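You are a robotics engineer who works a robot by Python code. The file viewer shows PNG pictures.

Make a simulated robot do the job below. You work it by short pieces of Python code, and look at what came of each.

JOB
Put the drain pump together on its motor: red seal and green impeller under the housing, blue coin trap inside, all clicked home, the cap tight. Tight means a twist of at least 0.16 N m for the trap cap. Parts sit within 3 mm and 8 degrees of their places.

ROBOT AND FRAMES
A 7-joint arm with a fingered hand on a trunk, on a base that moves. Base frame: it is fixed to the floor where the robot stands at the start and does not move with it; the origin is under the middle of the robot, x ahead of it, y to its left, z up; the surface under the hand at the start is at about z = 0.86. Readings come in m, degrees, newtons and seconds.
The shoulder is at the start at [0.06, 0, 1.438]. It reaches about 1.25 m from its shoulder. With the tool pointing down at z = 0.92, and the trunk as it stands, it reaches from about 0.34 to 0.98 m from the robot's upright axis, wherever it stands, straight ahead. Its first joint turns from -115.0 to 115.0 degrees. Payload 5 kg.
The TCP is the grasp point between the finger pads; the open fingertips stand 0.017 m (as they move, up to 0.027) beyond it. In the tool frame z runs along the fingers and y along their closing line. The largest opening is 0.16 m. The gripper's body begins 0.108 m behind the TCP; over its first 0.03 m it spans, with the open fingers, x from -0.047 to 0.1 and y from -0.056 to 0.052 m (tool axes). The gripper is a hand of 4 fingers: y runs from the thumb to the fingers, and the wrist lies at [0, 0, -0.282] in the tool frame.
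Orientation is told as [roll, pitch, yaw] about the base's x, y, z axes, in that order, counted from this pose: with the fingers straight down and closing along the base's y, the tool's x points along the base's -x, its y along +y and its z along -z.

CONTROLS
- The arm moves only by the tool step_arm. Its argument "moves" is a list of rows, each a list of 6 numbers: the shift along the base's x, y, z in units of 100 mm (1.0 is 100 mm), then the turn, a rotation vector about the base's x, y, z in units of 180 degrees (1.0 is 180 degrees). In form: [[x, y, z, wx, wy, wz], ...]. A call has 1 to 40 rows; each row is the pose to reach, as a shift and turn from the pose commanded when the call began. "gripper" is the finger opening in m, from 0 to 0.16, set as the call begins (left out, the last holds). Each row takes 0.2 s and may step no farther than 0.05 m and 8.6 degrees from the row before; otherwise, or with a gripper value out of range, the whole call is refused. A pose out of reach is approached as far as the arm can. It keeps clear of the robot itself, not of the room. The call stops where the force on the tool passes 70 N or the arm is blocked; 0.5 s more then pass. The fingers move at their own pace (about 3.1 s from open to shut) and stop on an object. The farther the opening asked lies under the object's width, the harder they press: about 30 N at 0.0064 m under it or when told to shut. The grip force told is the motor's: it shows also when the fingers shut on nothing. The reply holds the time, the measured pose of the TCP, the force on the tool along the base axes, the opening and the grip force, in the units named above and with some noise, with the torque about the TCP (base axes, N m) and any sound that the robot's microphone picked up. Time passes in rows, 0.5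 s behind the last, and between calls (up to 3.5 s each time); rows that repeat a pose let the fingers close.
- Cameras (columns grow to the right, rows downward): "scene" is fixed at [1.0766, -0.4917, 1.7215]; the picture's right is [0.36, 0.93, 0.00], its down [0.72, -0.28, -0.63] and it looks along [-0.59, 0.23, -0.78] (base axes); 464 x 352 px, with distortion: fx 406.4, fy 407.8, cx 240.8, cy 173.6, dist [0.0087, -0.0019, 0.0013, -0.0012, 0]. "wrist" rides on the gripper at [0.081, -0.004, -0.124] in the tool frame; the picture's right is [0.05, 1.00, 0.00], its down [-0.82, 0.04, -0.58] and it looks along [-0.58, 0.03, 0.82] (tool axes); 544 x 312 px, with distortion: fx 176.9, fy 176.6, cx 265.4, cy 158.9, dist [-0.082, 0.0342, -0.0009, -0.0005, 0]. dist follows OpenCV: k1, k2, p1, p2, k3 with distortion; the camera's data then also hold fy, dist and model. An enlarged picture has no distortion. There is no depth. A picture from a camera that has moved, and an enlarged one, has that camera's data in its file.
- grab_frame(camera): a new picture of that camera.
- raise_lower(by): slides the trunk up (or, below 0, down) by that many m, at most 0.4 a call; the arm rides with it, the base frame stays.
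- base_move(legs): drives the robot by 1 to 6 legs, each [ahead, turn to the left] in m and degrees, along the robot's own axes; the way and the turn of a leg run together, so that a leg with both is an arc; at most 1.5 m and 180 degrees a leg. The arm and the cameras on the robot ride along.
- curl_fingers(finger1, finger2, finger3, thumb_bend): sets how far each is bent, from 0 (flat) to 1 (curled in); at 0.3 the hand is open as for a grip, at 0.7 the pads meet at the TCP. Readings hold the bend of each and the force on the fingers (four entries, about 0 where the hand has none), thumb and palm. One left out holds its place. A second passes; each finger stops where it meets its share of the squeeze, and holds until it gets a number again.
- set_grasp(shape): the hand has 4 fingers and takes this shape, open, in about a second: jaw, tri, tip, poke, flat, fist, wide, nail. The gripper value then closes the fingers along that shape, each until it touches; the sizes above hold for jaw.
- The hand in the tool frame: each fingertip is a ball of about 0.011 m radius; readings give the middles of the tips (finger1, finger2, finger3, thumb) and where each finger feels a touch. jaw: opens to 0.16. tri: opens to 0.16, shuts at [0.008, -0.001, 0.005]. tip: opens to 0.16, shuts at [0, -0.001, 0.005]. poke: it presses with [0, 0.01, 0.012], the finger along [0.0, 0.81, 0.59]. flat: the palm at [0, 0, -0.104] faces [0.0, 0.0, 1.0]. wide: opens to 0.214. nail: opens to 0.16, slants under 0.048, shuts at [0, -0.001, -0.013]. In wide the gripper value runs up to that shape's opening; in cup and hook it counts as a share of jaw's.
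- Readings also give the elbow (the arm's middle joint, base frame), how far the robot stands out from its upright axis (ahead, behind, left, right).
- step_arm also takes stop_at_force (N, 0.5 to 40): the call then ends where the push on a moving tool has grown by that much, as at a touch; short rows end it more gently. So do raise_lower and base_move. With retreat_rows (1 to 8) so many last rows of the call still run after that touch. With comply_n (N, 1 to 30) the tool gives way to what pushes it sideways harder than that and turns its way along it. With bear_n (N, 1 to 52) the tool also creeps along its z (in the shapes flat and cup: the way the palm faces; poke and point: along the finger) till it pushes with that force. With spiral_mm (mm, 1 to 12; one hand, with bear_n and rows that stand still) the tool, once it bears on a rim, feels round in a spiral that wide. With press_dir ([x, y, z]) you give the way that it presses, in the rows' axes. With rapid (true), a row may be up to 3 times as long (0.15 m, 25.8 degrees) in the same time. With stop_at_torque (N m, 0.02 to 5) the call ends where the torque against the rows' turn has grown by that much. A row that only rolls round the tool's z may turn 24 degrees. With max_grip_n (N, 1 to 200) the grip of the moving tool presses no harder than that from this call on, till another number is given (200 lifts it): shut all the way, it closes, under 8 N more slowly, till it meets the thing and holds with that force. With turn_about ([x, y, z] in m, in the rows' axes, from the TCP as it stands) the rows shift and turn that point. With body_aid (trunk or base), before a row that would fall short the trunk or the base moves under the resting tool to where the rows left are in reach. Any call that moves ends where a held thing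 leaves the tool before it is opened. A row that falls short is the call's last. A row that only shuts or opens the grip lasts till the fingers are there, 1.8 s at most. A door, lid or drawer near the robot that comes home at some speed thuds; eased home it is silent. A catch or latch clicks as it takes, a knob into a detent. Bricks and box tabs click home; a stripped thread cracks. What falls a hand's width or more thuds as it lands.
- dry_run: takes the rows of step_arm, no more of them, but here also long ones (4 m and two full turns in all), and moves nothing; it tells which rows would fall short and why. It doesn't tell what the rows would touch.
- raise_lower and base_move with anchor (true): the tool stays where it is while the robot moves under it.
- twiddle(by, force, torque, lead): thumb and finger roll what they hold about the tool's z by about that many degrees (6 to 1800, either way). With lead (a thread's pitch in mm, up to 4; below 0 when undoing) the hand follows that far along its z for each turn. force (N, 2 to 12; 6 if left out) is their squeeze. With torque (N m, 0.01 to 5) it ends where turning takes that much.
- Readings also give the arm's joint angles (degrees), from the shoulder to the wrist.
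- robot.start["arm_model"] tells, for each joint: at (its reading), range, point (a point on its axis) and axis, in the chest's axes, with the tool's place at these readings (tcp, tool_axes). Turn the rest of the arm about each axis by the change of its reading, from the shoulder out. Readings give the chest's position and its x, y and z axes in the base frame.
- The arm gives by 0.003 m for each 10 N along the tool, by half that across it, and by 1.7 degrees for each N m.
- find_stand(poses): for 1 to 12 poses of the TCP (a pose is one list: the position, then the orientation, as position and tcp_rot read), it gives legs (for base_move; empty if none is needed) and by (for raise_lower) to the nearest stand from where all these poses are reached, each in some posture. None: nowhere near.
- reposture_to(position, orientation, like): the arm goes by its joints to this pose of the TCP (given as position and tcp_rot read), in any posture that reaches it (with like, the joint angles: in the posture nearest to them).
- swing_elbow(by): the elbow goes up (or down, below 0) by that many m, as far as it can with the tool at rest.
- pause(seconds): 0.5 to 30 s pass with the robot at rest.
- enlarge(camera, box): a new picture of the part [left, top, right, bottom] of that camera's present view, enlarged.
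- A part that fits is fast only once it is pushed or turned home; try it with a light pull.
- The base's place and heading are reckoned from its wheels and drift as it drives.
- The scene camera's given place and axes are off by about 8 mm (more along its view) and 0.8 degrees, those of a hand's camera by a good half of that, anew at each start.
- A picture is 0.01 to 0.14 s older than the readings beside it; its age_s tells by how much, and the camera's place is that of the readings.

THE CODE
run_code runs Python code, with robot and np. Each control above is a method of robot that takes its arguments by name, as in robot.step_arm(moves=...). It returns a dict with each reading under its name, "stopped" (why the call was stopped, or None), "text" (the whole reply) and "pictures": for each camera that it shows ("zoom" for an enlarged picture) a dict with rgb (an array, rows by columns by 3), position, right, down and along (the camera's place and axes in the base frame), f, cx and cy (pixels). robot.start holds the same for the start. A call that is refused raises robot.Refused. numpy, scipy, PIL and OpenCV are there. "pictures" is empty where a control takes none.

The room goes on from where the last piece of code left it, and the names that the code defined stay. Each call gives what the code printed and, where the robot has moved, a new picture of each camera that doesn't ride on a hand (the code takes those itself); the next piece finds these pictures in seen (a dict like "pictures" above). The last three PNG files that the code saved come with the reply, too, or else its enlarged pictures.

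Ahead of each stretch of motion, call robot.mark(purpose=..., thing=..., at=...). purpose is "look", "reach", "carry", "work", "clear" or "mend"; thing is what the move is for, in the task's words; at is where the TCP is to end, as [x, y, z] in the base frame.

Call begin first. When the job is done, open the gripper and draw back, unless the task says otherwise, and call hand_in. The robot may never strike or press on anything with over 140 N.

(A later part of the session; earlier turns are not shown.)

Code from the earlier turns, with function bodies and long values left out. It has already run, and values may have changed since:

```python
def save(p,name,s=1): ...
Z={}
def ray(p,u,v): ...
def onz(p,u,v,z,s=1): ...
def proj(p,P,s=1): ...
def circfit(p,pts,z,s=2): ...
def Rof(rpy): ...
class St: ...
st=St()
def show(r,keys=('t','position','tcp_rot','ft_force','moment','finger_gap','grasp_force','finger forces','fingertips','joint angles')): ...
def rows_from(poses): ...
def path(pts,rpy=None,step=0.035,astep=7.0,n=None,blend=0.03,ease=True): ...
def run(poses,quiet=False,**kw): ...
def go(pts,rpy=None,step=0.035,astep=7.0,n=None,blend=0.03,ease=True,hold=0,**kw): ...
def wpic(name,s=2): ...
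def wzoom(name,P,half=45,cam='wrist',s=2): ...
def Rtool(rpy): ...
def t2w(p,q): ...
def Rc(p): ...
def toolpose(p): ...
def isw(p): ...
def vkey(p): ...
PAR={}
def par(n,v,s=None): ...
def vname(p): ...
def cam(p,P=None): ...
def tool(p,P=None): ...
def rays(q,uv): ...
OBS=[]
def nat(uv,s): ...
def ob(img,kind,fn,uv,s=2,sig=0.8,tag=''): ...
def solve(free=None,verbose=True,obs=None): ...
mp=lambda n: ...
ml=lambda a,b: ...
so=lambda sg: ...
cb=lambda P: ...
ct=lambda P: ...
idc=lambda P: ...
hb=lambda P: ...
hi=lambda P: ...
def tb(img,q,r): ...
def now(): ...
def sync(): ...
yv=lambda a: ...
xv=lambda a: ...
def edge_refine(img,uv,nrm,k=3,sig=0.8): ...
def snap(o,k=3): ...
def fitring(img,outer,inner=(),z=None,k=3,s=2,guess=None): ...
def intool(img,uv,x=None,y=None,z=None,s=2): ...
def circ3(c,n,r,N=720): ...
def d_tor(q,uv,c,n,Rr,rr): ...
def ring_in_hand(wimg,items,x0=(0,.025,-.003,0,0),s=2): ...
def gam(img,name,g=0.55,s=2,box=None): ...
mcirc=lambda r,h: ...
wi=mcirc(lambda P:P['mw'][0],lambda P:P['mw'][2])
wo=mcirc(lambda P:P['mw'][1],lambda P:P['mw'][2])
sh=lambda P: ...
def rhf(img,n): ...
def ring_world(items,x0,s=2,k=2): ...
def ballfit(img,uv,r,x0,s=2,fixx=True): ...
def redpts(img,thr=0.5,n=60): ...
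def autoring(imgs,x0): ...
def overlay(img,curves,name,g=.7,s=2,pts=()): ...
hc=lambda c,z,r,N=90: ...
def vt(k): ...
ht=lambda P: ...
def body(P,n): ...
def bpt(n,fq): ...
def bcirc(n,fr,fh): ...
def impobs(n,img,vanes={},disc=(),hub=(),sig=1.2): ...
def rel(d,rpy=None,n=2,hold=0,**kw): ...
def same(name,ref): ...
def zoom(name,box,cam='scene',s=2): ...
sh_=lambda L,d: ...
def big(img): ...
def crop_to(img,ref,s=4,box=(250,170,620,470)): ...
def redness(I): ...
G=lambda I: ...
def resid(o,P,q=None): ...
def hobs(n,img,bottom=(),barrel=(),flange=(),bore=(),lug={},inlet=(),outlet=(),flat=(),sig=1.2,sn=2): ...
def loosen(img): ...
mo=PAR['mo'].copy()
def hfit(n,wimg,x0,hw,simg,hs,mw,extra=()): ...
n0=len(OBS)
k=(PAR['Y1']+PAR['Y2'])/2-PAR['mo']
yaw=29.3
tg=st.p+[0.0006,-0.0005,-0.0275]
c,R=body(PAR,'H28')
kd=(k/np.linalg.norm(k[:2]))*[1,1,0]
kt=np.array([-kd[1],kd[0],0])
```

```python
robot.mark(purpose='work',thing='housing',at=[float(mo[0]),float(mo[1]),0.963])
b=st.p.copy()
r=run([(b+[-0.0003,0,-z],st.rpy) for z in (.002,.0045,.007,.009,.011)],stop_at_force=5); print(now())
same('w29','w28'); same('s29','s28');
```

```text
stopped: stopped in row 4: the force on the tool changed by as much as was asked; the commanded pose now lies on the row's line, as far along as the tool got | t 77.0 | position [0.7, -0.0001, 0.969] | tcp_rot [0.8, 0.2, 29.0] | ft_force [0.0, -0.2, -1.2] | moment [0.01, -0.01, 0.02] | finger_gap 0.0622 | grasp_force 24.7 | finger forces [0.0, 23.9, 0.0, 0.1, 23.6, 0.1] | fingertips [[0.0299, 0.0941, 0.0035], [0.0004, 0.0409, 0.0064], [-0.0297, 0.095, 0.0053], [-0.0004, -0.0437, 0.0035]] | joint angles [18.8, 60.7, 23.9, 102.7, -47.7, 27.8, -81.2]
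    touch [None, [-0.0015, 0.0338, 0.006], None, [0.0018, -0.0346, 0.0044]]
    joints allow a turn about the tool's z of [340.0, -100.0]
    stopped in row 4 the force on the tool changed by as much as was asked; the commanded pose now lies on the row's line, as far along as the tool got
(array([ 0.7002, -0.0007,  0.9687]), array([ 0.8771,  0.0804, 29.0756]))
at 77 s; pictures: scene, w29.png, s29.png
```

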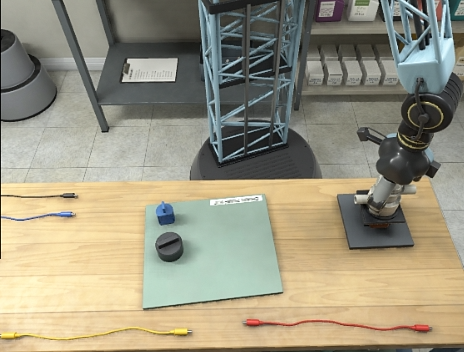

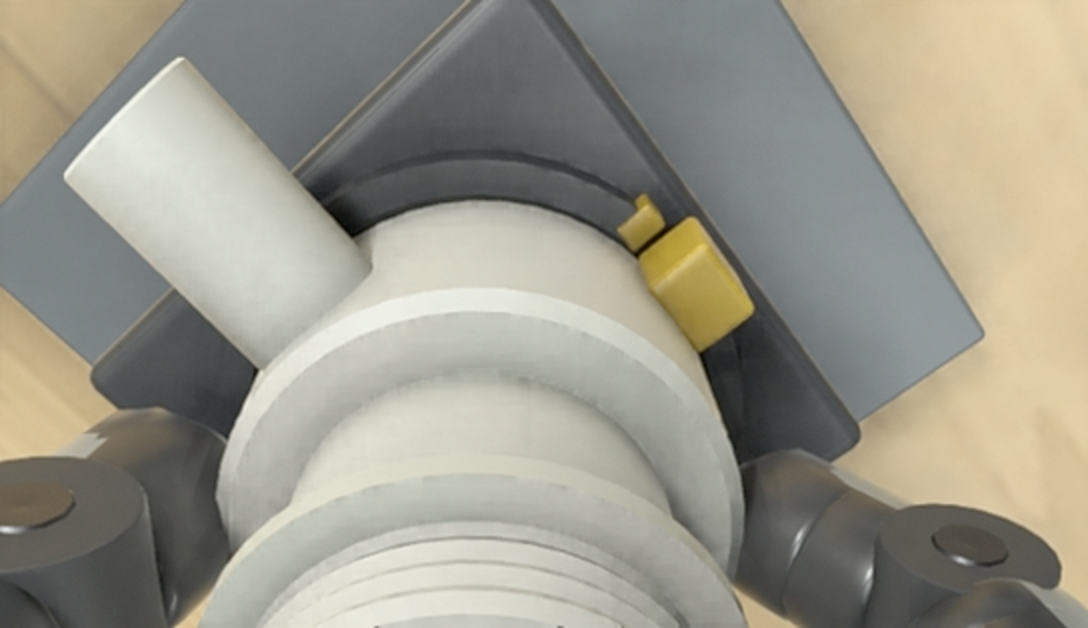

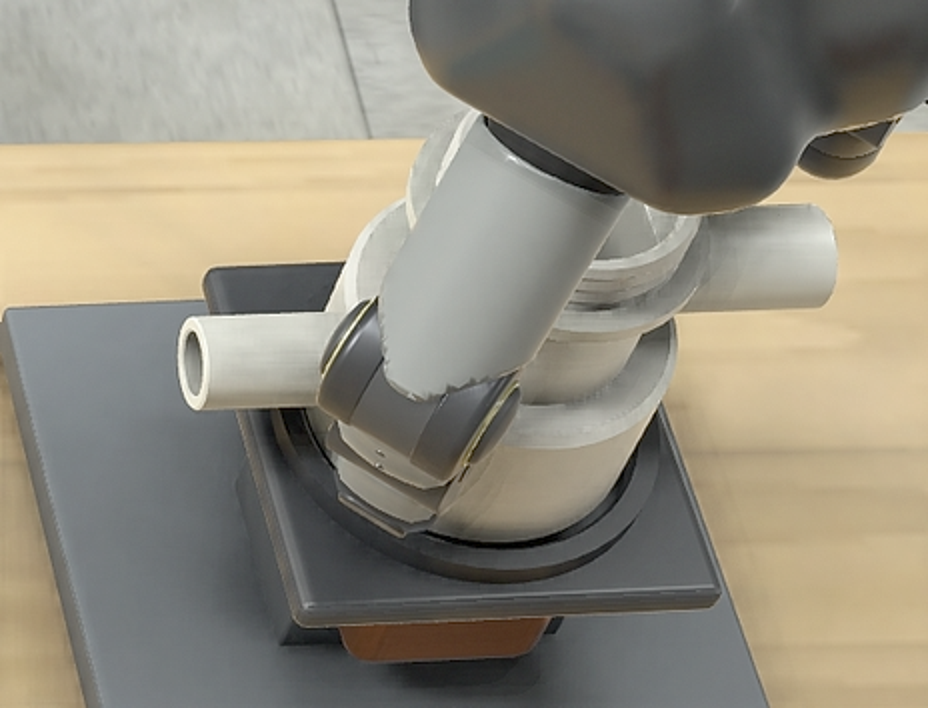

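```python
r=run([(st.p.copy(),st.rpy)]*5,bear_n=20,spiral_mm=2,press_dir=[0,0,-1]); print(now())
same('w30','w28'); same('s30','s28');
```

```text
stopped: stopped in row 5: it sank and bears again, or is held from two sides; the commanded pose is now the measured one | t 79.6 | position [0.7003, 0.0006, 0.9644] | tcp_rot [0.3, 0.1, 28.7] | ft_force [-2.0, -0.7, 3.2] | moment [0.11, 0.09, 0.18] | finger_gap 0.0623 | grasp_force 25.1 | finger forces [0.0, 25.4, 0.1, 0.1, 24.8, 0.0] | fingertips [[0.0299, 0.0941, 0.0035], [0.0001, 0.0411, 0.0054], [-0.0297, 0.095, 0.0053], [-0.0004, -0.0437, 0.0035]] | joint angles [17.9, 61.0, 23.0, 102.4, -48.0, 27.0, -80.2]
    mean force [0.49, -0.19, 7.54]
    touch [None, [-0.0019, 0.0344, 0.0046], None, [0.0021, -0.0343, 0.0039]]
    joints allow a turn about the tool's z of [340.0, -110.0]
    the tool went since the first touch [0.0005, 0.0004, -0.0009]
    heard snap
    stopped in row 5 it sank and bears again, or is held from two sides; the commanded pose is now the measured one
(array([0.6999, 0.0003, 0.9628]), array([ 0.4083, -0.1161, 28.6572]))
at 80 s; pictures: scene, w30.png, s30.png
```

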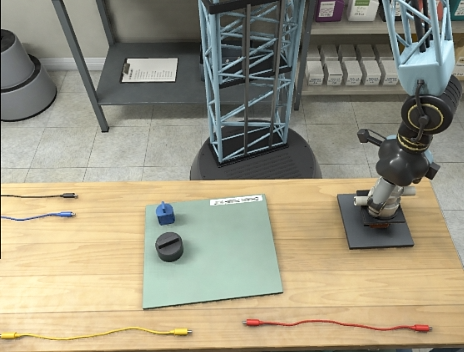

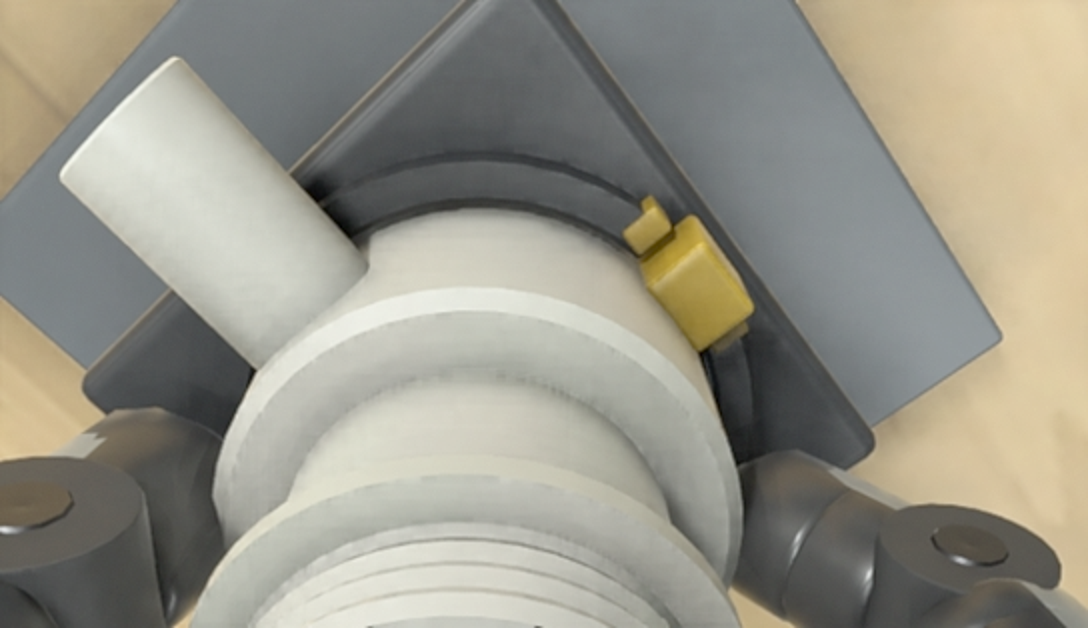

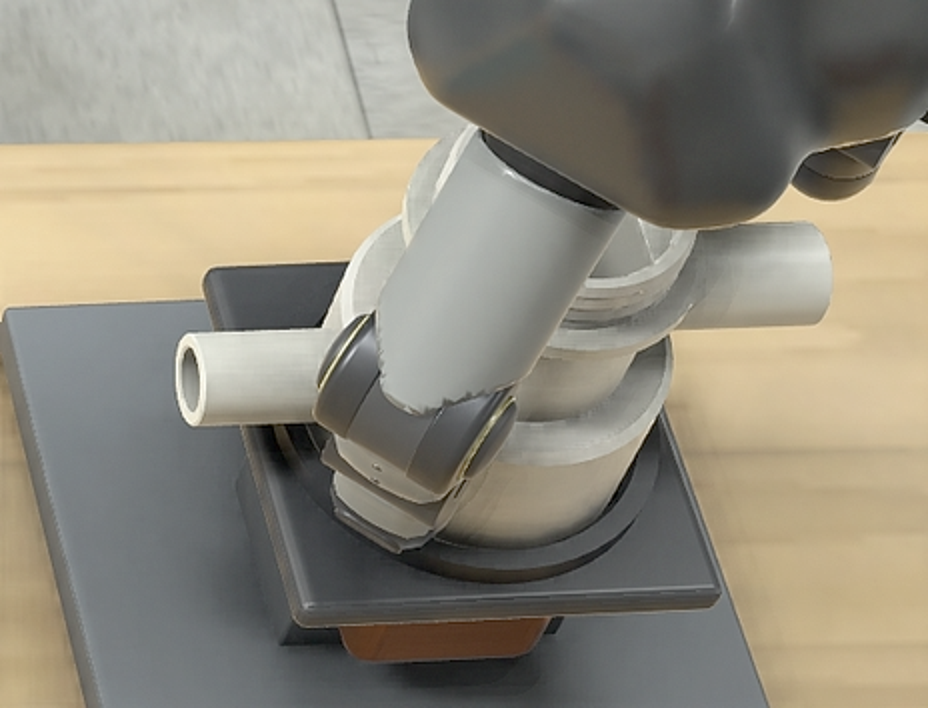

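```python
b=st.p.copy()
r=run([(b+[0,0,z],st.rpy) for z in (.001,.002,.003,.003,.003)],stop_at_force=9); print(now())
n0=len(OBS)
par('T0',[.515,-.475,.8702,0,0,np.radians(-12)],[.03,.03,.0002,1e-4,1e-4,.3])
par('tr',[.020,.013,.040,.058,.012,.0025,0.0],[.003,.003,.01,.02,.005,.001,.004])  # r, flat d, top h, fin top h, fin half length, half thickness, fin offset
def tobs(n,img,top=(),bottom=(),corner={},bcorner={},fin={},flat=(),sig=1.2):
    k0=len(OBS)
    if len(top): ob(img,'c3',bcirc(n,lambda P:P['tr'][0],lambda P:P['tr'][2]),top,sig=sig*1.3,tag='top')
    if len(bottom): ob(img,'c3',bcirc(n,lambda P:P['tr'][0],lambda P:.0005),bottom,sig=sig*1.5,tag='bot')
    cy=lambda P:np.sqrt(P['tr'][0]**2-P['tr'][1]**2)
    for sy,uv in corner.items(): ob(img,'pt',bpt(n,lambda P,sy=sy:[P['tr'][1],sy*cy(P),P['tr'][2]]),uv,sig=sig*1.3,tag='corner')
    for sy,uv in bcorner.items(): ob(img,'pt',bpt(n,lambda P,sy=sy:[P['tr'][1],sy*cy(P),0]),uv,sig=sig*2,tag='bcorner')
    for sx,uv in fin.items(): ob(img,'pt',bpt(n,lambda P,sx=sx:[P['tr'][6]+sx*P['tr'][4],0,P['tr'][3]]),uv,sig=sig*1.5,tag='fin')
    if len(flat):
        def f(P):
            c,R=body(P,n); return c+R@[P['tr'][1],-.01,P['tr'][2]],c+R@[P['tr'][1],.01,P['tr'][2]]
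        ob(img,'line',f,flat,sig=sig,tag='flat')
    return OBS[k0:]
tobs('T0','trap',top=[(274,230),(295,170),(425,134),(470,170),(483,212)],corner={-1:(303,284),1:(467,253)},bcorner={-1:(336,394),1:(491,364)},fin={-1:(356,105),1:(367,192)},sig=1)
tobs('T0','w1t',top=[(438,290),(470,220),(530,202),(590,232),(612,290)],corner={-1:(451,349),1:(585,358)},fin={-1:(538,250),1:(528,353)},bottom=[(515,172),(465,190)])
tobs('T0','w24t',top=[(248,300),(312,210),(400,197),(490,222),(570,272),(640,360)],corner={-1:(429,537),1:(660,442)},fin={-1:(246,343),1:(407,524)},bottom=[(590,89),(680,118),(760,185),(808,280)],sig=1.5)
solve(free=['T0','tr'],obs=OBS[n0:]); print(np.degrees(PAR['T0'][5]))
q=cam(Z['w24b']); c,R=body(PAR,'H0')
for h in (.034,.036,.038,.040,.042): print(h,circfit(q,[(352,185),(380,255),(440,312),(500,333),(543,338)],c[2]+h),circfit(q,[(444,130),(480,220),(550,252),(620,226),(660,130)],c[2]+h))
```

```text
stopped: None | t 80.8 | position [0.7002, 0.0007, 0.9649] | tcp_rot [0.3, 0.0, 28.7] | ft_force [-0.7, -0.7, -5.5] | moment [0.1, 0.03, 0.19] | finger_gap 0.0623 | grasp_force 24.8 | finger forces [0.0, 24.5, 0.0, 0.0, 23.7, 0.0] | fingertips [[0.0299, 0.0941, 0.0035], [-0.0007, 0.0405, 0.006], [-0.0297, 0.095, 0.0053], [-0.0004, -0.0437, 0.0035]] | joint angles [17.9, 60.9, 23.0, 102.6, -48.0, 27.0, -80.2]
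    mean force [-1.12, -0.59, -4.77]
    touch [None, [-0.001, 0.0343, 0.006], None, [0.0018, -0.0356, 0.0039]]
    joints allow a turn about the tool's z of [340.0, -110.0]
(array([0.6998, 0.0003, 0.9633]), array([ 0.4579, -0.0985, 28.6696]))
T0 [ 0.5244 -0.4697  0.8703 -0.      0.     -0.1391] +- [0.2 0.1 0.2 0.1 0.1 9.9]
tr [ 0.02    0.0126  0.0414  0.0602  0.0102  0.0025 -0.0029] +- [0.1 0.2 0.3 0.4 0.2 1.  0.3]
-7.968857843226522
0.034 (array([ 0.588 , -0.3495]), np.float64(0.019005087496889905), np.float64(0.00012174484593397567)) (array([ 0.5869, -0.3466]), np.float64(0.011217150792119457), np.float64(0.0002411612376535706))
0.036 (array([ 0.5873, -0.3491]), np.float64(0.018824904765899514), np.float64(0.00012059061189859804)) (array([ 0.5863, -0.3462]), np.float64(0.011110803643569823), np.float64(0.00023887484509040914))
0.038 (array([ 0.5867, -0.3487]), np.float64(0.01864472203491629), np.float64(0.0001194363778576589)) (array([ 0.5857, -0.3459]), np.float64(0.011004456494969055), np.float64(0.00023658845256315474))
0.04 (array([ 0.5861, -0.3483]), np.float64(0.018464539303910385), np.float64(0.0001182821438196098)) (array([ 0.5851, -0.3455]), np.float64(0.010898109346404795), np.float64(0.0002343020600051801))
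0.042 (array([ 0.5855, -0.3479]), np.float64(0.018284356572877334), np.float64(0.00011712790978710141)) (array([ 0.5845, -0.3451]), np.float64(0.010791762197824756), np.float64(0.0002320156674641173))
at 81 s; pictures: scene
```

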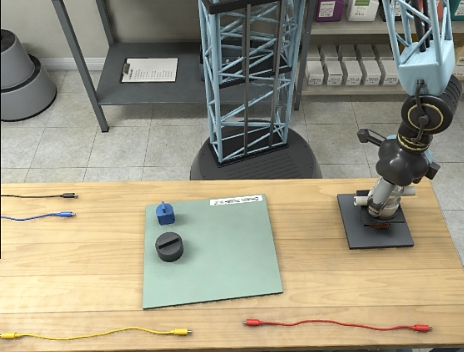

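```python
robot.mark(purpose='clear',thing='housing',at=[0.70,0.0,1.04])
tp,e=now(); st.p=np.array([0.6995,-0.001,0.9655]); st.rpy=np.array([0.4,0,28.7])
b=st.p.copy()
r=run([(b+[0,0,z],st.rpy) for z in (-.002,-.002,-.002,.006,.025,.05,.075)],gripper=0.086)
yaw=-8
c,R=body(PAR,'T0'); fin=c+R@[PAR['tr'][6],0,PAR['tr'][3]]; print(fin)
robot.mark(purpose='reach',thing='blue coin trap',at=[float(fin[0]),float(fin[1]),0.932])
tg=fin+[0,0,0.035]
r=go([[0.69,-0.03,1.06],[0.53,-0.44,1.02],tg],[4,0,yaw],step=0.044,blend=0.04,hold=1,gripper=0.026); print(now(),tg)
wzoom('w31',fin+[0,0,-0.015],55)
wzoom('s31',[0.505,-0.465,0.91],38,'scene')
zoom('s31m',[345,160,432,226]);
```

```text
stopped: None | t 82.7 | position [0.7007, 0.0022, 1.0385] | tcp_rot [0.0, 0.0, 28.4] | ft_force [0.6, 0.1, 0.3] | moment [-0.01, 0.02, -0.01] | finger_gap 0.086 | grasp_force 0.1 | finger forces [0.0, 0.0, 0.0, 0.0, 0.1, 0.0] | fingertips [[0.03, 0.1245, -0.0144], [0.0001, 0.0538, 0.006], [-0.0305, 0.125, -0.0142], [-0.0003, -0.0564, 0.0035]] | joint angles [20.7, 54.0, 27.1, 105.5, -44.4, 31.6, -82.4]
    joints allow a turn about the tool's z of [340.0, -110.0]
[ 0.5214 -0.4693  0.9305]
stopped: None | t 86.5 | position [0.5235, -0.469, 0.9645] | tcp_rot [4.0, 0.1, -8.3] | ft_force [0.4, -0.2, -1.1] | moment [0.06, 0.02, 0.01] | finger_gap 0.0253 | grasp_force 0.2 | finger forces [0.0, 0.0, 0.0, 0.0, 0.0, 0.0] | fingertips [[0.0295, 0.1238, -0.0148], [-0.0001, 0.0244, 0.0061], [-0.0298, 0.124, -0.0139], [0.0001, -0.026, 0.0035]] | joint angles [63.8, 62.4, 23.1, 97.7, -36.8, 30.0, -100.4]
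    joints allow a turn about the tool's z of [350.0, -90.0]
(array([ 0.5235, -0.4694,  0.9627]), array([ 4.1096, -0.0091, -8.3166])) [ 0.5214 -0.4693  0.9655]
at 87 s; pictures: scene, w31.png, s31.png, s31m.png
```

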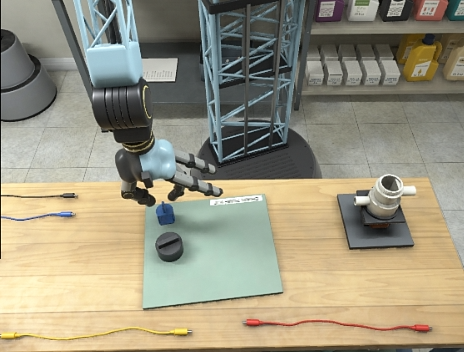

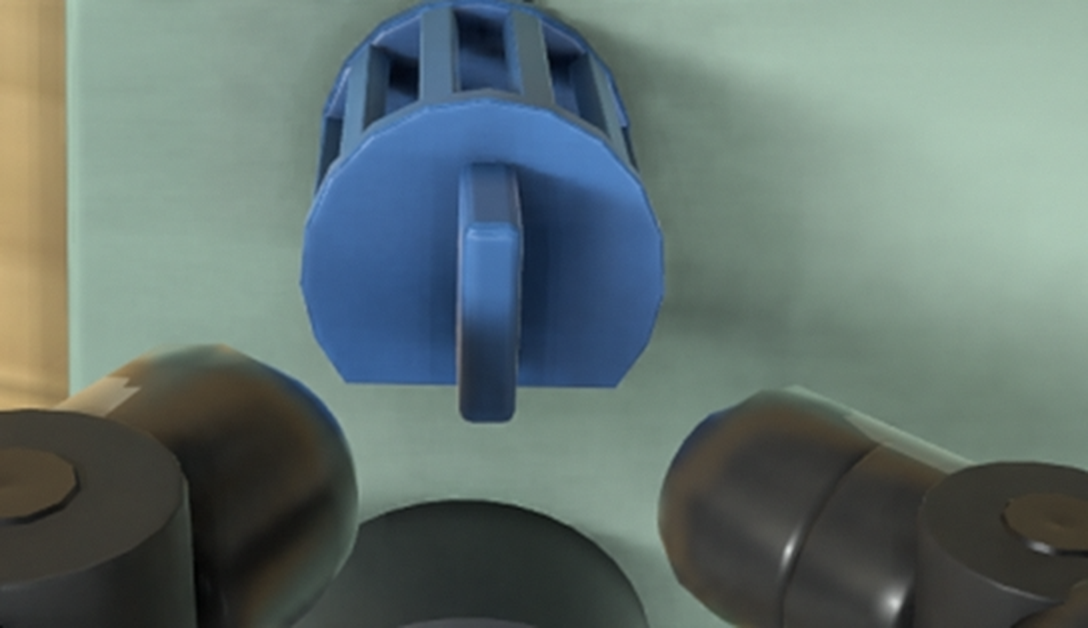

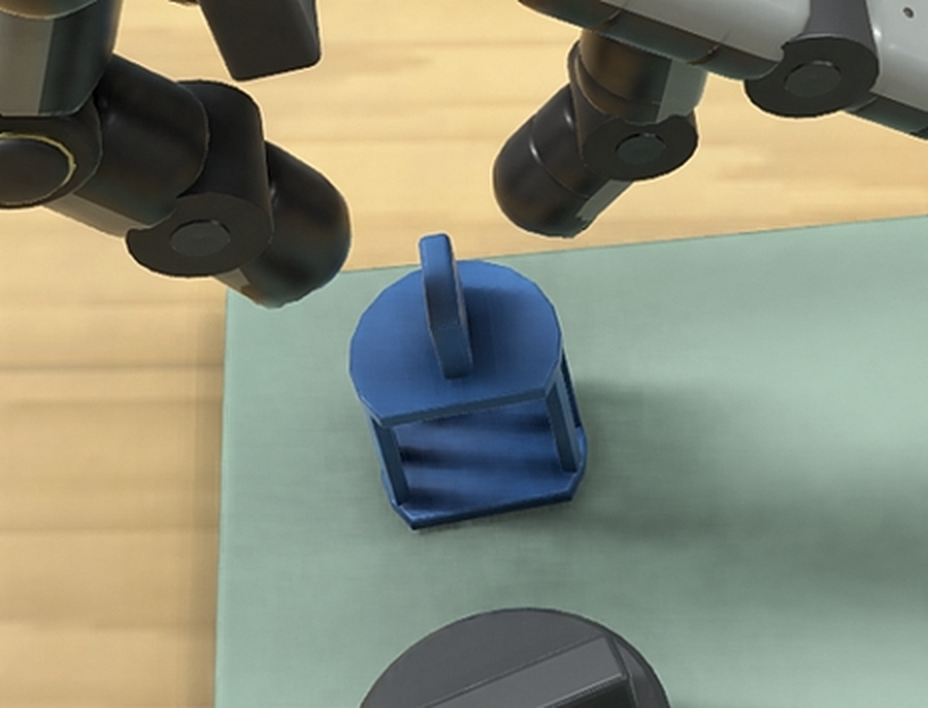

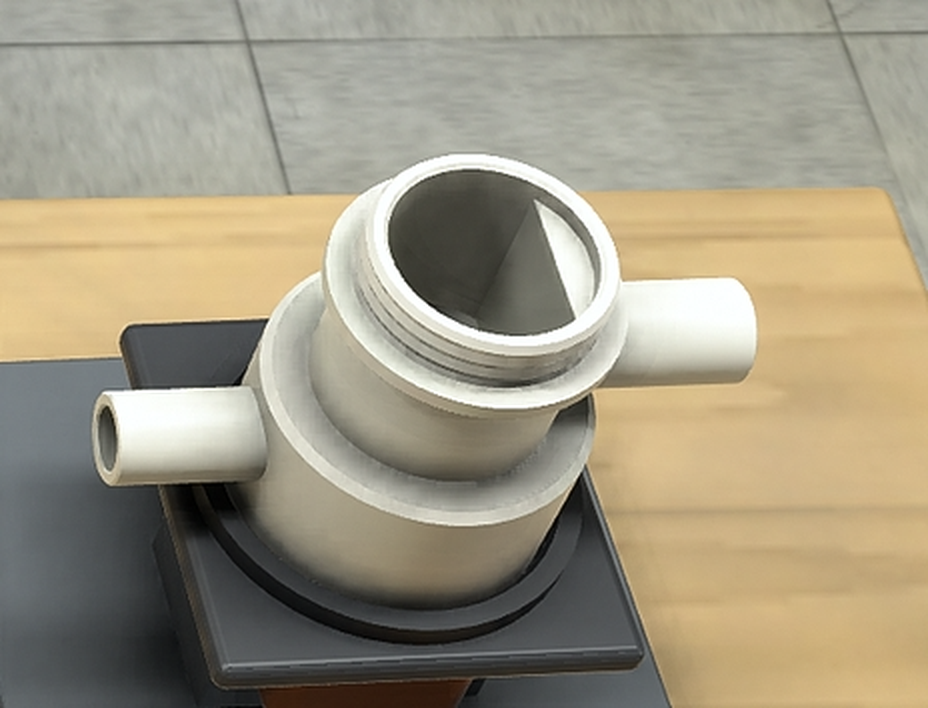

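```python
n0=[i for i,o in enumerate(OBS) if o['img']=='trap' and o['tag']=='top'][0]
N=tobs('T0','w31',top=[(301,280),(316,200),(365,128),(485,98),(580,124),(640,190),(664,280)],corner={-1:(346,382),1:(617,387)},fin={-1:(490,236),1:(487,416)},flat=[(400,383),(570,386)],sig=1.5)
N+=tobs('T0','s31',top=[(349,365),(372,305),(500,264),(545,298),(562,345)],corner={-1:(380,419),1:(544,388)},bcorner={-1:(413,530),1:(570,499)},fin={-1:(433,237),1:(444,324)},sig=1)
v=loosen('w31'); solve(free=['T0','tr',v],obs=OBS[n0:]); print(np.degrees(PAR['T0'][5]))
c,R=body(PAR,'T0'); fin=c+R@[PAR['tr'][6],0,PAR['tr'][3]]; tp,Rt=tool(Z['w31']); print(fin,tp)
print(ballfit('w31',[(658,510),(672,465),(705,425),(672,560),(705,602)],.011,[.024,.005]),ballfit('w31',[(358,495),(345,435),(305,385),(350,545),(325,585)],.013,[-.026,.004]))
n0=len(OBS); par('H1',[.6995,-.0012,.9299,0,0,np.radians(162)],[.002,.002,.001,.003,.003,.1])
N=hobs('H1','s31m',barrel=[(470,527),(380,507),(300,445),(260,370),(560,497),(596,430)],flange=[(326,260),(360,337),(430,390),(510,409),(580,393)],bore=[(388,230),(470,170),(560,203),(598,270),(520,335),(430,303)],inlet=[(640,281),(730,278),(620,386),(730,382)],outlet=[(125,389),(235,387),(125,486),(240,483)],flat=[(541,215),(573,305)],sig=1)
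solve(free=['H1'],obs=OBS[n0:],verbose=False)
for o in N: snap(o,1.5)
solve(free=['H1'],obs=OBS[n0:]); print(np.degrees(PAR['H1'][3:]))
```

```text
T0 [ 0.5243 -0.4697  0.8703 -0.      0.     -0.1389] +- [0.2 0.1 0.2 0.1 0.1 7.1]
tr [ 0.02    0.0126  0.0413  0.0601  0.0101  0.0025 -0.0029] +- [0.1 0.1 0.3 0.4 0.2 1.  0.2]
v21 [ 0.0012  0.0003  0.0008 -0.0001 -0.0001 -0.0001] +- [0.4 0.2 0.9 2.  2.  2. ]
-7.956351116113849
[ 0.5214 -0.4693  0.9305] [ 0.5247 -0.469   0.9635]
(array([0.0243, 0.0053]), array([ 1.5,  0.7, -2. ,  0.4, -1.6])) (array([-0.0263,  0.0036]), array([ 0.4,  0.1, -1.1,  2.3, -2.3]))
H1 [ 0.6999 -0.001   0.93   -0.0008 -0.0002  2.8271] +- [0.5 0.6 0.9 2.8 2.7 4.4]
[ -0.0466  -0.0113 161.9789]
at 87 s; pictures: none, as the robot has not moved
```

```python
st.p=tp.copy()
tg=np.r_[fin[:2],0.9325]+0.0002*yv(yaw)
r=go([tg],step=0.012,gripper=0.016); print(now(),tg)
wzoom('w32a',fin+[0,0,-0.015],55)
n0=len(OBS); q=cam(Z['w32a']); c,R=body(PAR,'T0')
overlay('w32a',[hc(c,c[2]+PAR['tr'][2],.02)],'w32a.png',pts=[c+R@[PAR['tr'][6]+s*PAR['tr'][4],0,PAR['tr'][3]] for s in(-1,1)])
```

```text
stopped: None | t 87.8 | position [0.5199, -0.4697, 0.9334] | tcp_rot [4.1, 0.0, -8.2] | ft_force [-0.1, -0.3, 0.5] | moment [0.01, 0.05, 0.0] | finger_gap 0.0165 | grasp_force 0.0 | finger forces [0.0, 0.0, 0.0, 0.0, 0.0, 0.0] | fingertips [[0.0294, 0.1218, -0.0127], [0.0003, 0.0191, 0.0058], [-0.0298, 0.124, -0.0139], [-0.0001, -0.0212, 0.0038]] | joint angles [63.1, 65.1, 21.7, 96.5, -37.7, 28.2, -100.2]
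    joints allow a turn about the tool's z of [350.0, -90.0]
(array([ 0.5198, -0.4694,  0.9338]), array([ 4.2025, -0.0235, -8.1851])) [ 0.5214 -0.4691  0.9325]
at 88 s; pictures: scene, w32a.png
```

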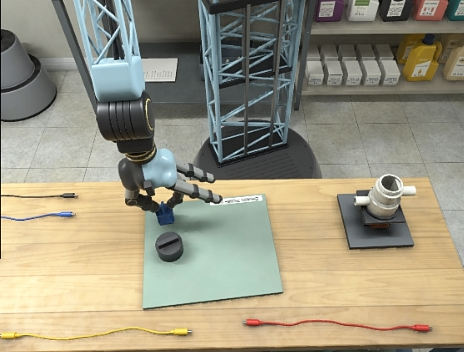

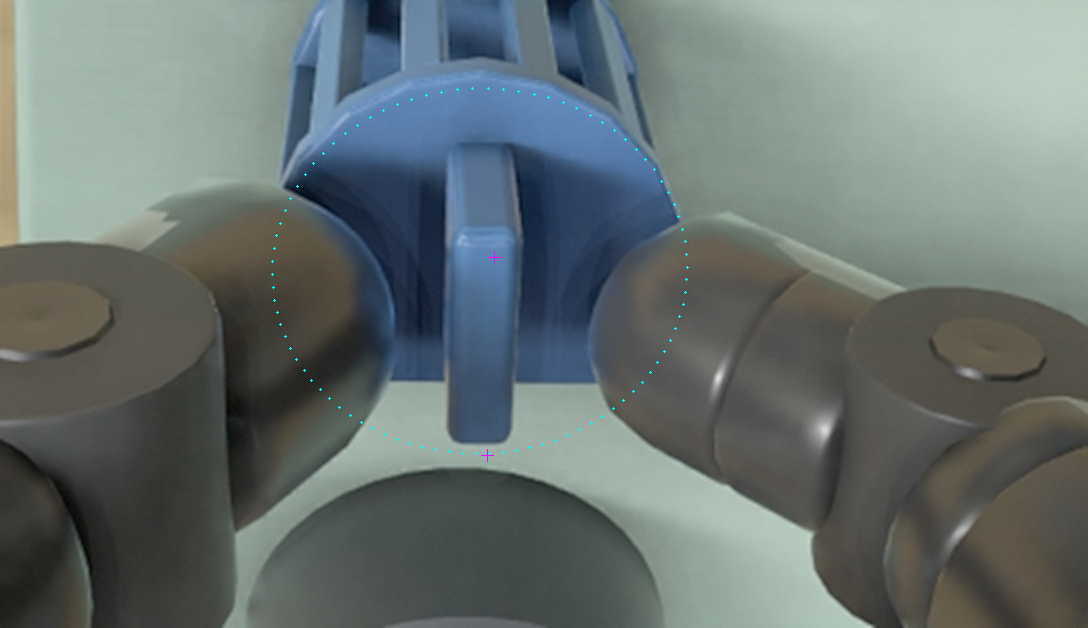

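```python
n0=len(OBS)
tobs('T0','w32a',top=[(485,71),(410,85),(335,120),(555,87),(625,130),(675,205)],fin={-1:(485,240),1:(481,436)},flat=[(410,380),(570,382)],sig=1.5)
v=loosen('w32a'); solve(free=[v],obs=OBS[n0:]); tp,Rt=tool(Z['w32a']); print(tp)
d=tg-tp; print(d); d=np.clip(d,-.002,.002)
r=rel(d,n=1,hold=3,gripper=0.0,max_grip_n=15); print(now())
same('w32','w32a'); wzoom('s32',[0.505,-0.465,0.91],38,'scene');
```

```text
v22 [ 0.0012  0.0004  0.0006 -0.0001  0.0001 -0.    ] +- [0.4 0.2 0.8 2.  2.  2. ]
[ 0.521  -0.469   0.9344]
[ 0.0004 -0.0001 -0.0019]
stopped: None | t 89.1 | position [0.5195, -0.4692, 0.9321] | tcp_rot [3.9, 0.0, -8.2] | ft_force [-0.5, -0.1, 0.1] | moment [0.01, -0.03, 0.0] | finger_gap 0.0028 | grasp_force 14.4 | finger forces [0.0, 13.3, 0.1, 0.0, 13.6, 0.0] | fingertips [[0.0309, 0.1177, -0.0097], [-0.0001, 0.01, 0.006], [-0.029, 0.1133, -0.0046], [-0.0003, -0.0144, 0.0031]] | joint angles [63.0, 65.3, 21.6, 96.4, -37.8, 28.1, -100.1]
    mean force [0.2, 0.1, 0.69]
    touch [None, [0.0003, 0.0013, 0.0052], None, [0.0007, -0.0036, 0.0055]]
    joints allow a turn about the tool's z of [350.0, -90.0]
(array([ 0.5195, -0.4685,  0.9304]), array([ 4.0217, -0.1161, -8.2592]))
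at 89 s; pictures: scene, w32.png, s32.png
```

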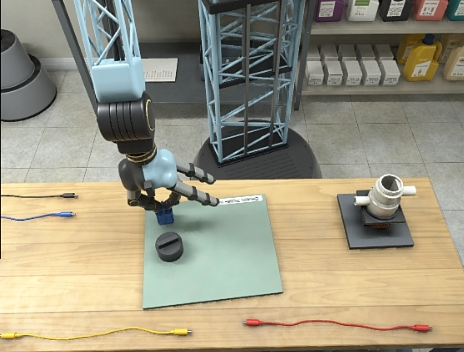

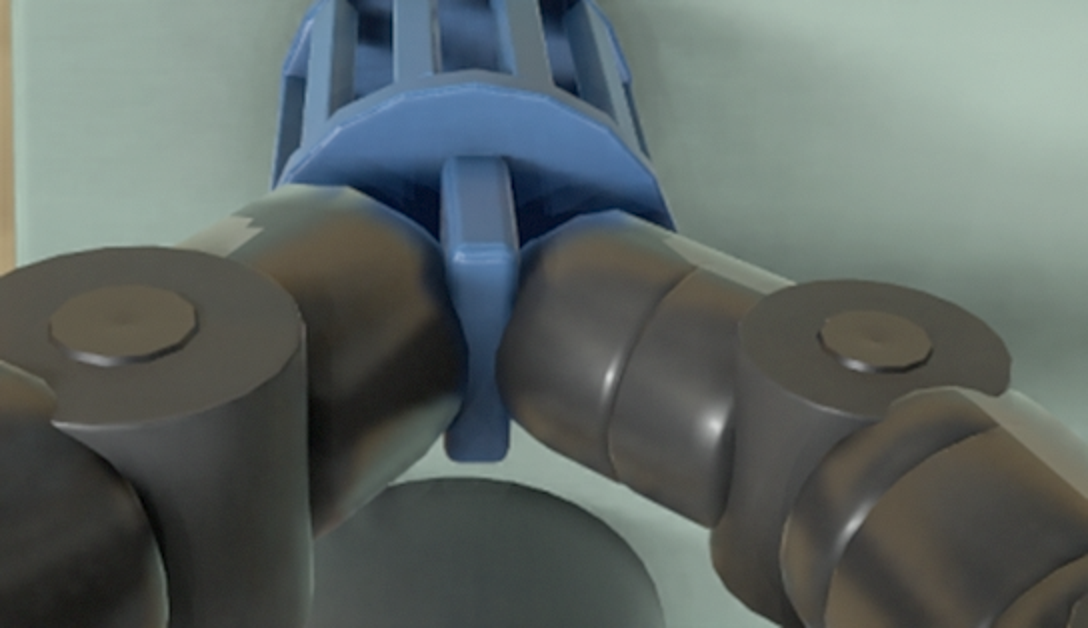

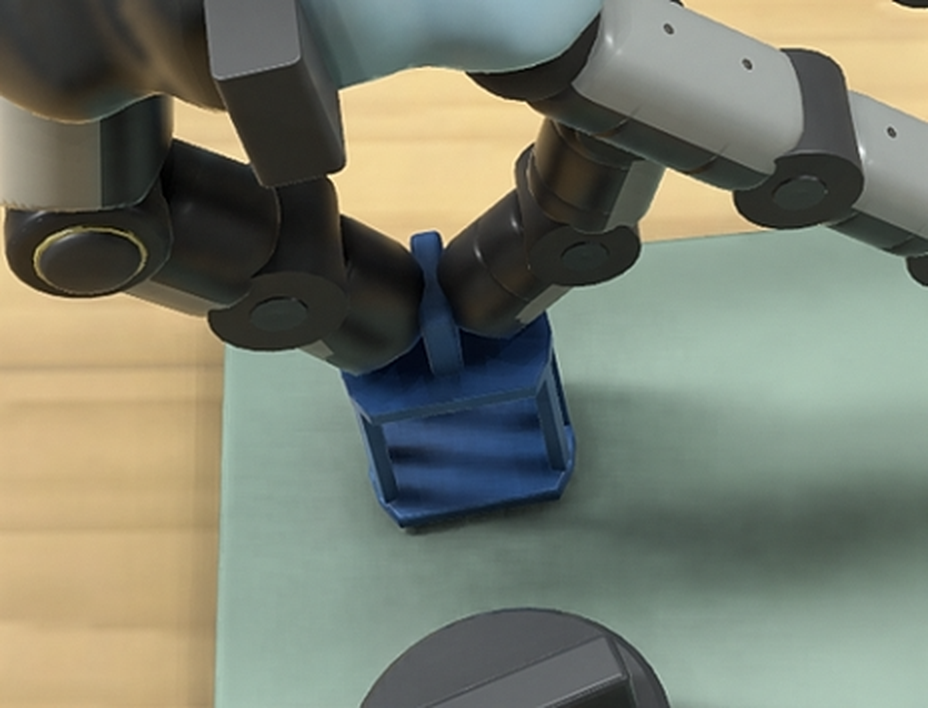

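```python
yaw=71.8; hc1=np.array([0.6997,-0.0011,0])
robot.mark(purpose='carry',thing='blue coin trap',at=[0.699,-0.004,1.029])
st.p=np.array([0.5207,-0.4683,0.931])
tg=hc1-0.0035*xv(yaw)+0.001*yv(yaw)+[0,0,1.083]
r=go([[0.522,-0.467,1.02],[0.64,-0.17,1.115],tg+[0,0,0.03],tg],[4,0,yaw],step=0.038,blend=0.04,hold=1); print(now(),tg)
wzoom('w33',hc1+[0,0,1.035]-0.008*xv(yaw),62)
wzoom('s33',[0.684,0.008,1.035],42,'scene')
gam('w33','w33.png',.75); gam('s33','s33.png',.75)
```

```text
stopped: None | t 94.2 | position [0.6972, -0.0035, 1.0838] | tcp_rot [3.9, -0.1, 71.1] | ft_force [0.4, 0.3, -0.3] | moment [-0.01, -0.01, 0.04] | finger_gap 0.0019 | grasp_force 15.4 | finger forces [0.0, 13.4, 0.0, 0.1, 13.7, 0.0] | fingertips [[0.0296, 0.0937, 0.0049], [-0.0001, 0.01, 0.006], [-0.0303, 0.0963, 0.004], [0.0003, -0.013, 0.0042]] | joint angles [32.1, 56.5, 42.8, 104.2, -51.1, 45.2, -122.6]
    touch [None, [-0.0002, 0.0019, 0.0049], None, [-0.0001, -0.0036, 0.0051]]
    joints allow a turn about the tool's z of [360.0, -60.0]
(array([ 0.6965, -0.0043,  1.0831]), array([ 3.9335, -0.0927, 71.1445])) [ 0.6977 -0.0041  1.083 ]
at 94 s; pictures: scene, w33.png, s33.png
```

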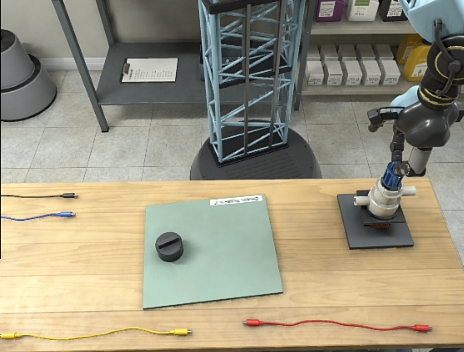

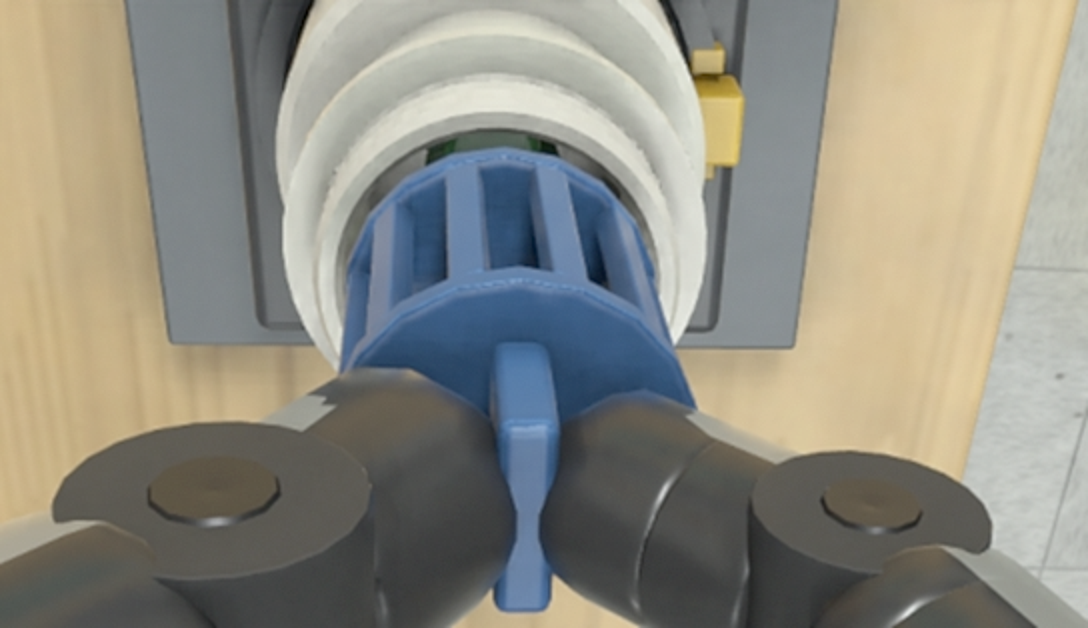

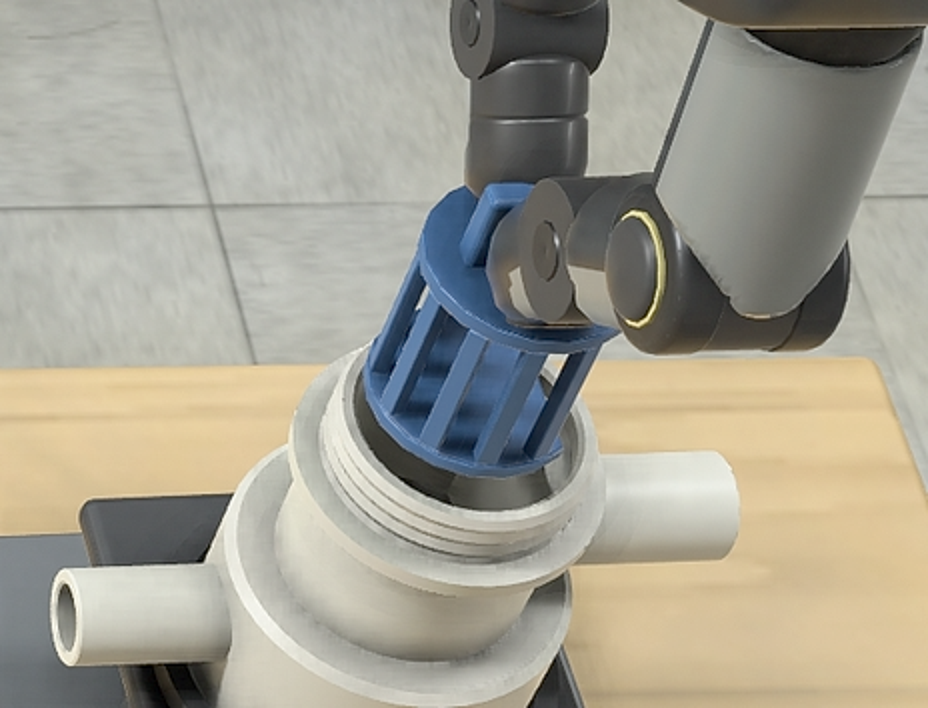

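```python
def tfit(n,wimg,x0,tw,simg,ts,hw,vert=None):
    n0=len(OBS); par(n,x0,[.02,.02,.02,.1,.1,.3]); N=[]
    N+=tobs(n,wimg,sig=1.5,**tw); N+=tobs(n,simg,sig=1,**ts); N+=hobs('H1',wimg,sig=1.5,**hw)
    for h,uv in (vert or {}).items(): ob(wimg,'pt',bpt(n,lambda P,h=h:[-.0202,0,h]),uv,sig=2,tag='vert')
    v=loosen(wimg); fr=[n,v]
    solve(free=fr,obs=OBS[n0:],verbose=False)
    for o in N:
        if o['kind']!='pt' and o['tag']!='top': snap(o,1.5)
    solve(free=fr,obs=OBS[n0:])
    c,R=body(PAR,n); print('bottom offset',c-PAR['H1'][:3],'top',c+R[:,2]*.06-PAR['H1'][:3],'axis',R[:,2],'yaw',np.degrees(PAR[n][5]),'tcp',tool(Z[wimg])[0])
tfit('T33','w33',[.70,0,1.022,0,0,np.radians(72)],
 dict(bottom=[(445,157),(555,157),(395,185),(605,187),(360,230),(640,232)],top=[(455,292),(585,295),(400,320),(640,325)],fin={-1:(527,426),1:(522,604)}),
 's33',dict(bottom=[(365,385),(385,430),(430,463),(490,478),(540,468)],top=[(419,245),(440,203),(435,288),(490,326),(550,341)],fin={-1:(495,192)}),
 dict(bore=[(490,128),(420,148),(580,150),(365,200)],flange=[(490,33),(380,70),(310,160),(282,235),(600,68),(680,155),(707,235)],barrel=[(276,150),(298,45),(675,45)],lug={(1,1):(739,88),(-1,1):(738,165)}),
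 {0:(500,149),.0413:(520,281)})
```

```text
T33 [ 0.6992 -0.0026  1.0217 -0.0049 -0.0205  1.2535] +- [ 0.3  0.4  0.5  6.8  6.5 16.3]
v23 [-0.     -0.0012  0.0004  0.0007 -0.0005 -0.0003] +- [0.2 0.3 0.8 1.8 1.9 2. ]
  big w33 c3 flange [ 0.3 -1.5 -5.   0.5 -1.6 -2.3  0.9]
  big w33 pt lug [1.9 3.7]
bottom offset [-0.0008 -0.0016  0.0918] top [-0.002  -0.0013  0.1518] axis [-0.0205  0.0049  0.9998] yaw 71.82044775619342 tcp [ 0.6965 -0.0055  1.0835]
at 94 s; pictures: none, as the robot has not moved
```

```python
tg=st.p+[0.0020,0.0013,-0.006]
r=go([tg],[5.1,0,72.0],n=3,hold=1); print(now(),tg)
same('w34','w33'); same('s34','s33');
```

```text
stopped: None | t 95.2 | position [0.6995, -0.0025, 1.0777] | tcp_rot [4.7, 0.0, 71.4] | ft_force [0.1, -0.2, -0.6] | moment [0.0, -0.03, 0.01] | finger_gap 0.0019 | grasp_force 14.8 | finger forces [0.1, 13.3, 0.0, 0.0, 13.4, 0.1] | fingertips [[0.0296, 0.0937, 0.0049], [-0.0001, 0.01, 0.006], [-0.0303, 0.0963, 0.004], [0.0003, -0.013, 0.0042]] | joint angles [31.9, 57.6, 42.8, 103.1, -50.7, 46.0, -123.5]
    touch [None, [-0.0002, 0.0021, 0.0051], None, [-0.0004, -0.004, 0.004]]
    joints allow a turn about the tool's z of [360.0, -60.0]
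(array([ 0.7001, -0.0034,  1.0774]), array([ 4.7251, -0.0305, 71.4156])) [ 0.6997 -0.0028  1.077 ]
at 95 s; pictures: scene, w34.png, s34.png
```

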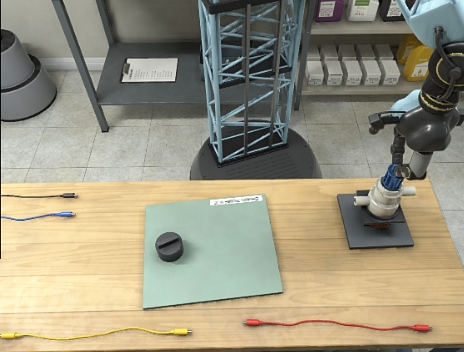

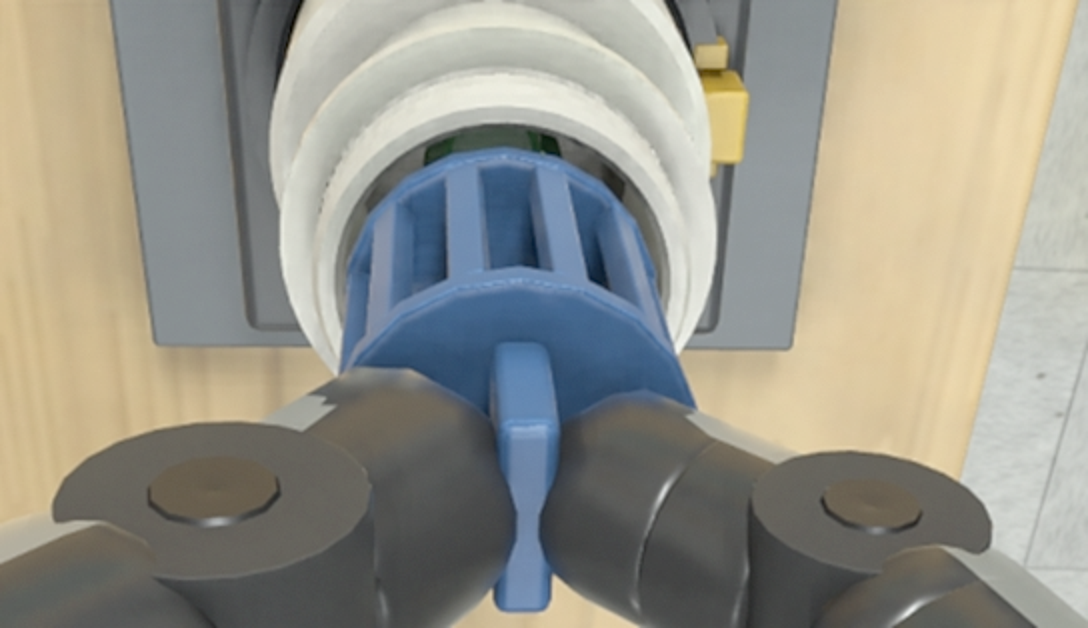

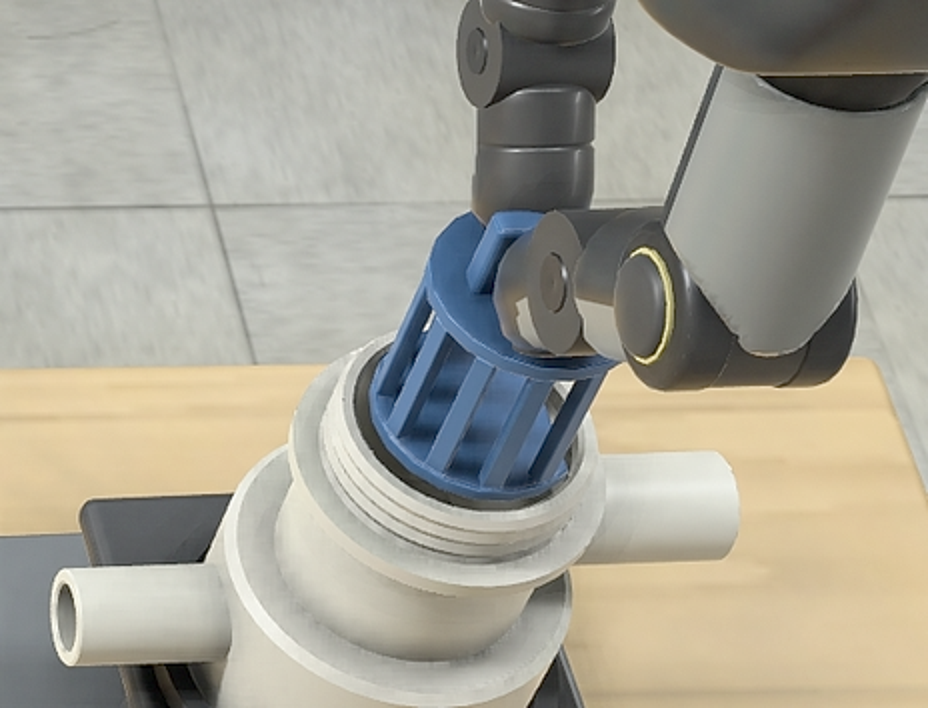

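```python
tfit('T34','w34',[.70,0,1.016,0,0,np.radians(72)],
 dict(bottom=[(445,157),(555,157),(395,185),(605,187),(360,230),(640,232)],top=[(455,292),(585,295),(400,320),(640,325)],fin={-1:(527,426),1:(522,604)}),
 's34',dict(bottom=[(370,406),(390,451),(435,484),(495,499),(545,489)],top=[(426,272),(447,230),(442,315),(497,353),(557,369)],fin={-1:(503,220)}),
 dict(bore=[(495,122),(420,141),(580,142),(360,198),(645,210),(335,280)],flange=[(495,26),(380,62),(306,155),(278,232),(605,62),(688,150),(716,232)],barrel=[(270,145),(292,42),(678,40)],lug={(1,1):(744,82),(-1,1):(743,161)}),
 {0:(500,149),.0413:(520,281)})
```

```text
T34 [ 0.7004  0.0002  1.0149 -0.0031 -0.0056  1.258 ] +- [ 0.3  0.4  0.6  6.8  6.5 16.4]
v24 [-0.0016  0.0002  0.      0.0005 -0.0004 -0.0003] +- [0.2 0.3 0.7 1.9 1.9 2. ]
  big w34 c3 flange [-0.2 -0.6 -4.9 -0.6 -2.7 -1.9  2. ]
  big w34 c3 bore [1.4 1.4 2.4 1.9 1.1 3.2]
  big w34 pt lug [0.8 4.2]
bottom offset [0.0004 0.0012 0.0849] top [0.0001 0.0013 0.1449] axis [-0.0056  0.0031  1.    ] yaw 72.07865814025237 tcp [ 0.6985 -0.0032  1.0774]
at 95 s; pictures: none, as the robot has not moved
```

```python
robot.mark(purpose='work',thing='blue coin trap',at=[0.699,-0.004,1.029])
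b=st.p+[-0.0003,-0.0011,0]
zs=[0,.002,.005,.008,.012,.017,.022,.027,.032,.037,.041,.044,.047,.049]
r=run([(b+[0,0,-z],st.rpy) for z in zs],stop_at_force=4); print(now())
same('w35','w33'); same('s35','s33');
```

```text
stopped: stopped in row 4: the force on the tool changed by as much as was asked; the commanded pose now lies on the row's line, as far along as the tool got | t 96.5 | position [0.6983, -0.0037, 1.0764] | tcp_rot [4.7, 0.0, 71.4] | ft_force [0.1, 0.1, 1.4] | moment [-0.04, -0.05, -0.03] | finger_gap 0.0015 | grasp_force 15.7 | finger forces [0.0, 13.8, 0.0, 0.1, 15.2, 0.0] | fingertips [[0.0296, 0.0937, 0.0049], [-0.0001, 0.01, 0.006], [-0.0303, 0.0963, 0.004], [0.0009, -0.0137, 0.0025]] | joint angles [31.9, 57.6, 42.6, 103.1, -50.8, 45.9, -123.6]
    touch [None, [0.0008, 0.002, 0.0048], None, [0.0013, -0.0045, 0.0064]]
    joints allow a turn about the tool's z of [360.0, -60.0]
    stopped in row 4 the force on the tool changed by as much as was asked; the commanded pose now lies on the row's line, as far along as the tool got
(array([ 0.7   , -0.0056,  1.0766]), array([ 4.8296, -0.0379, 71.4533]))
at 97 s; pictures: scene, w35.png, s35.png
```

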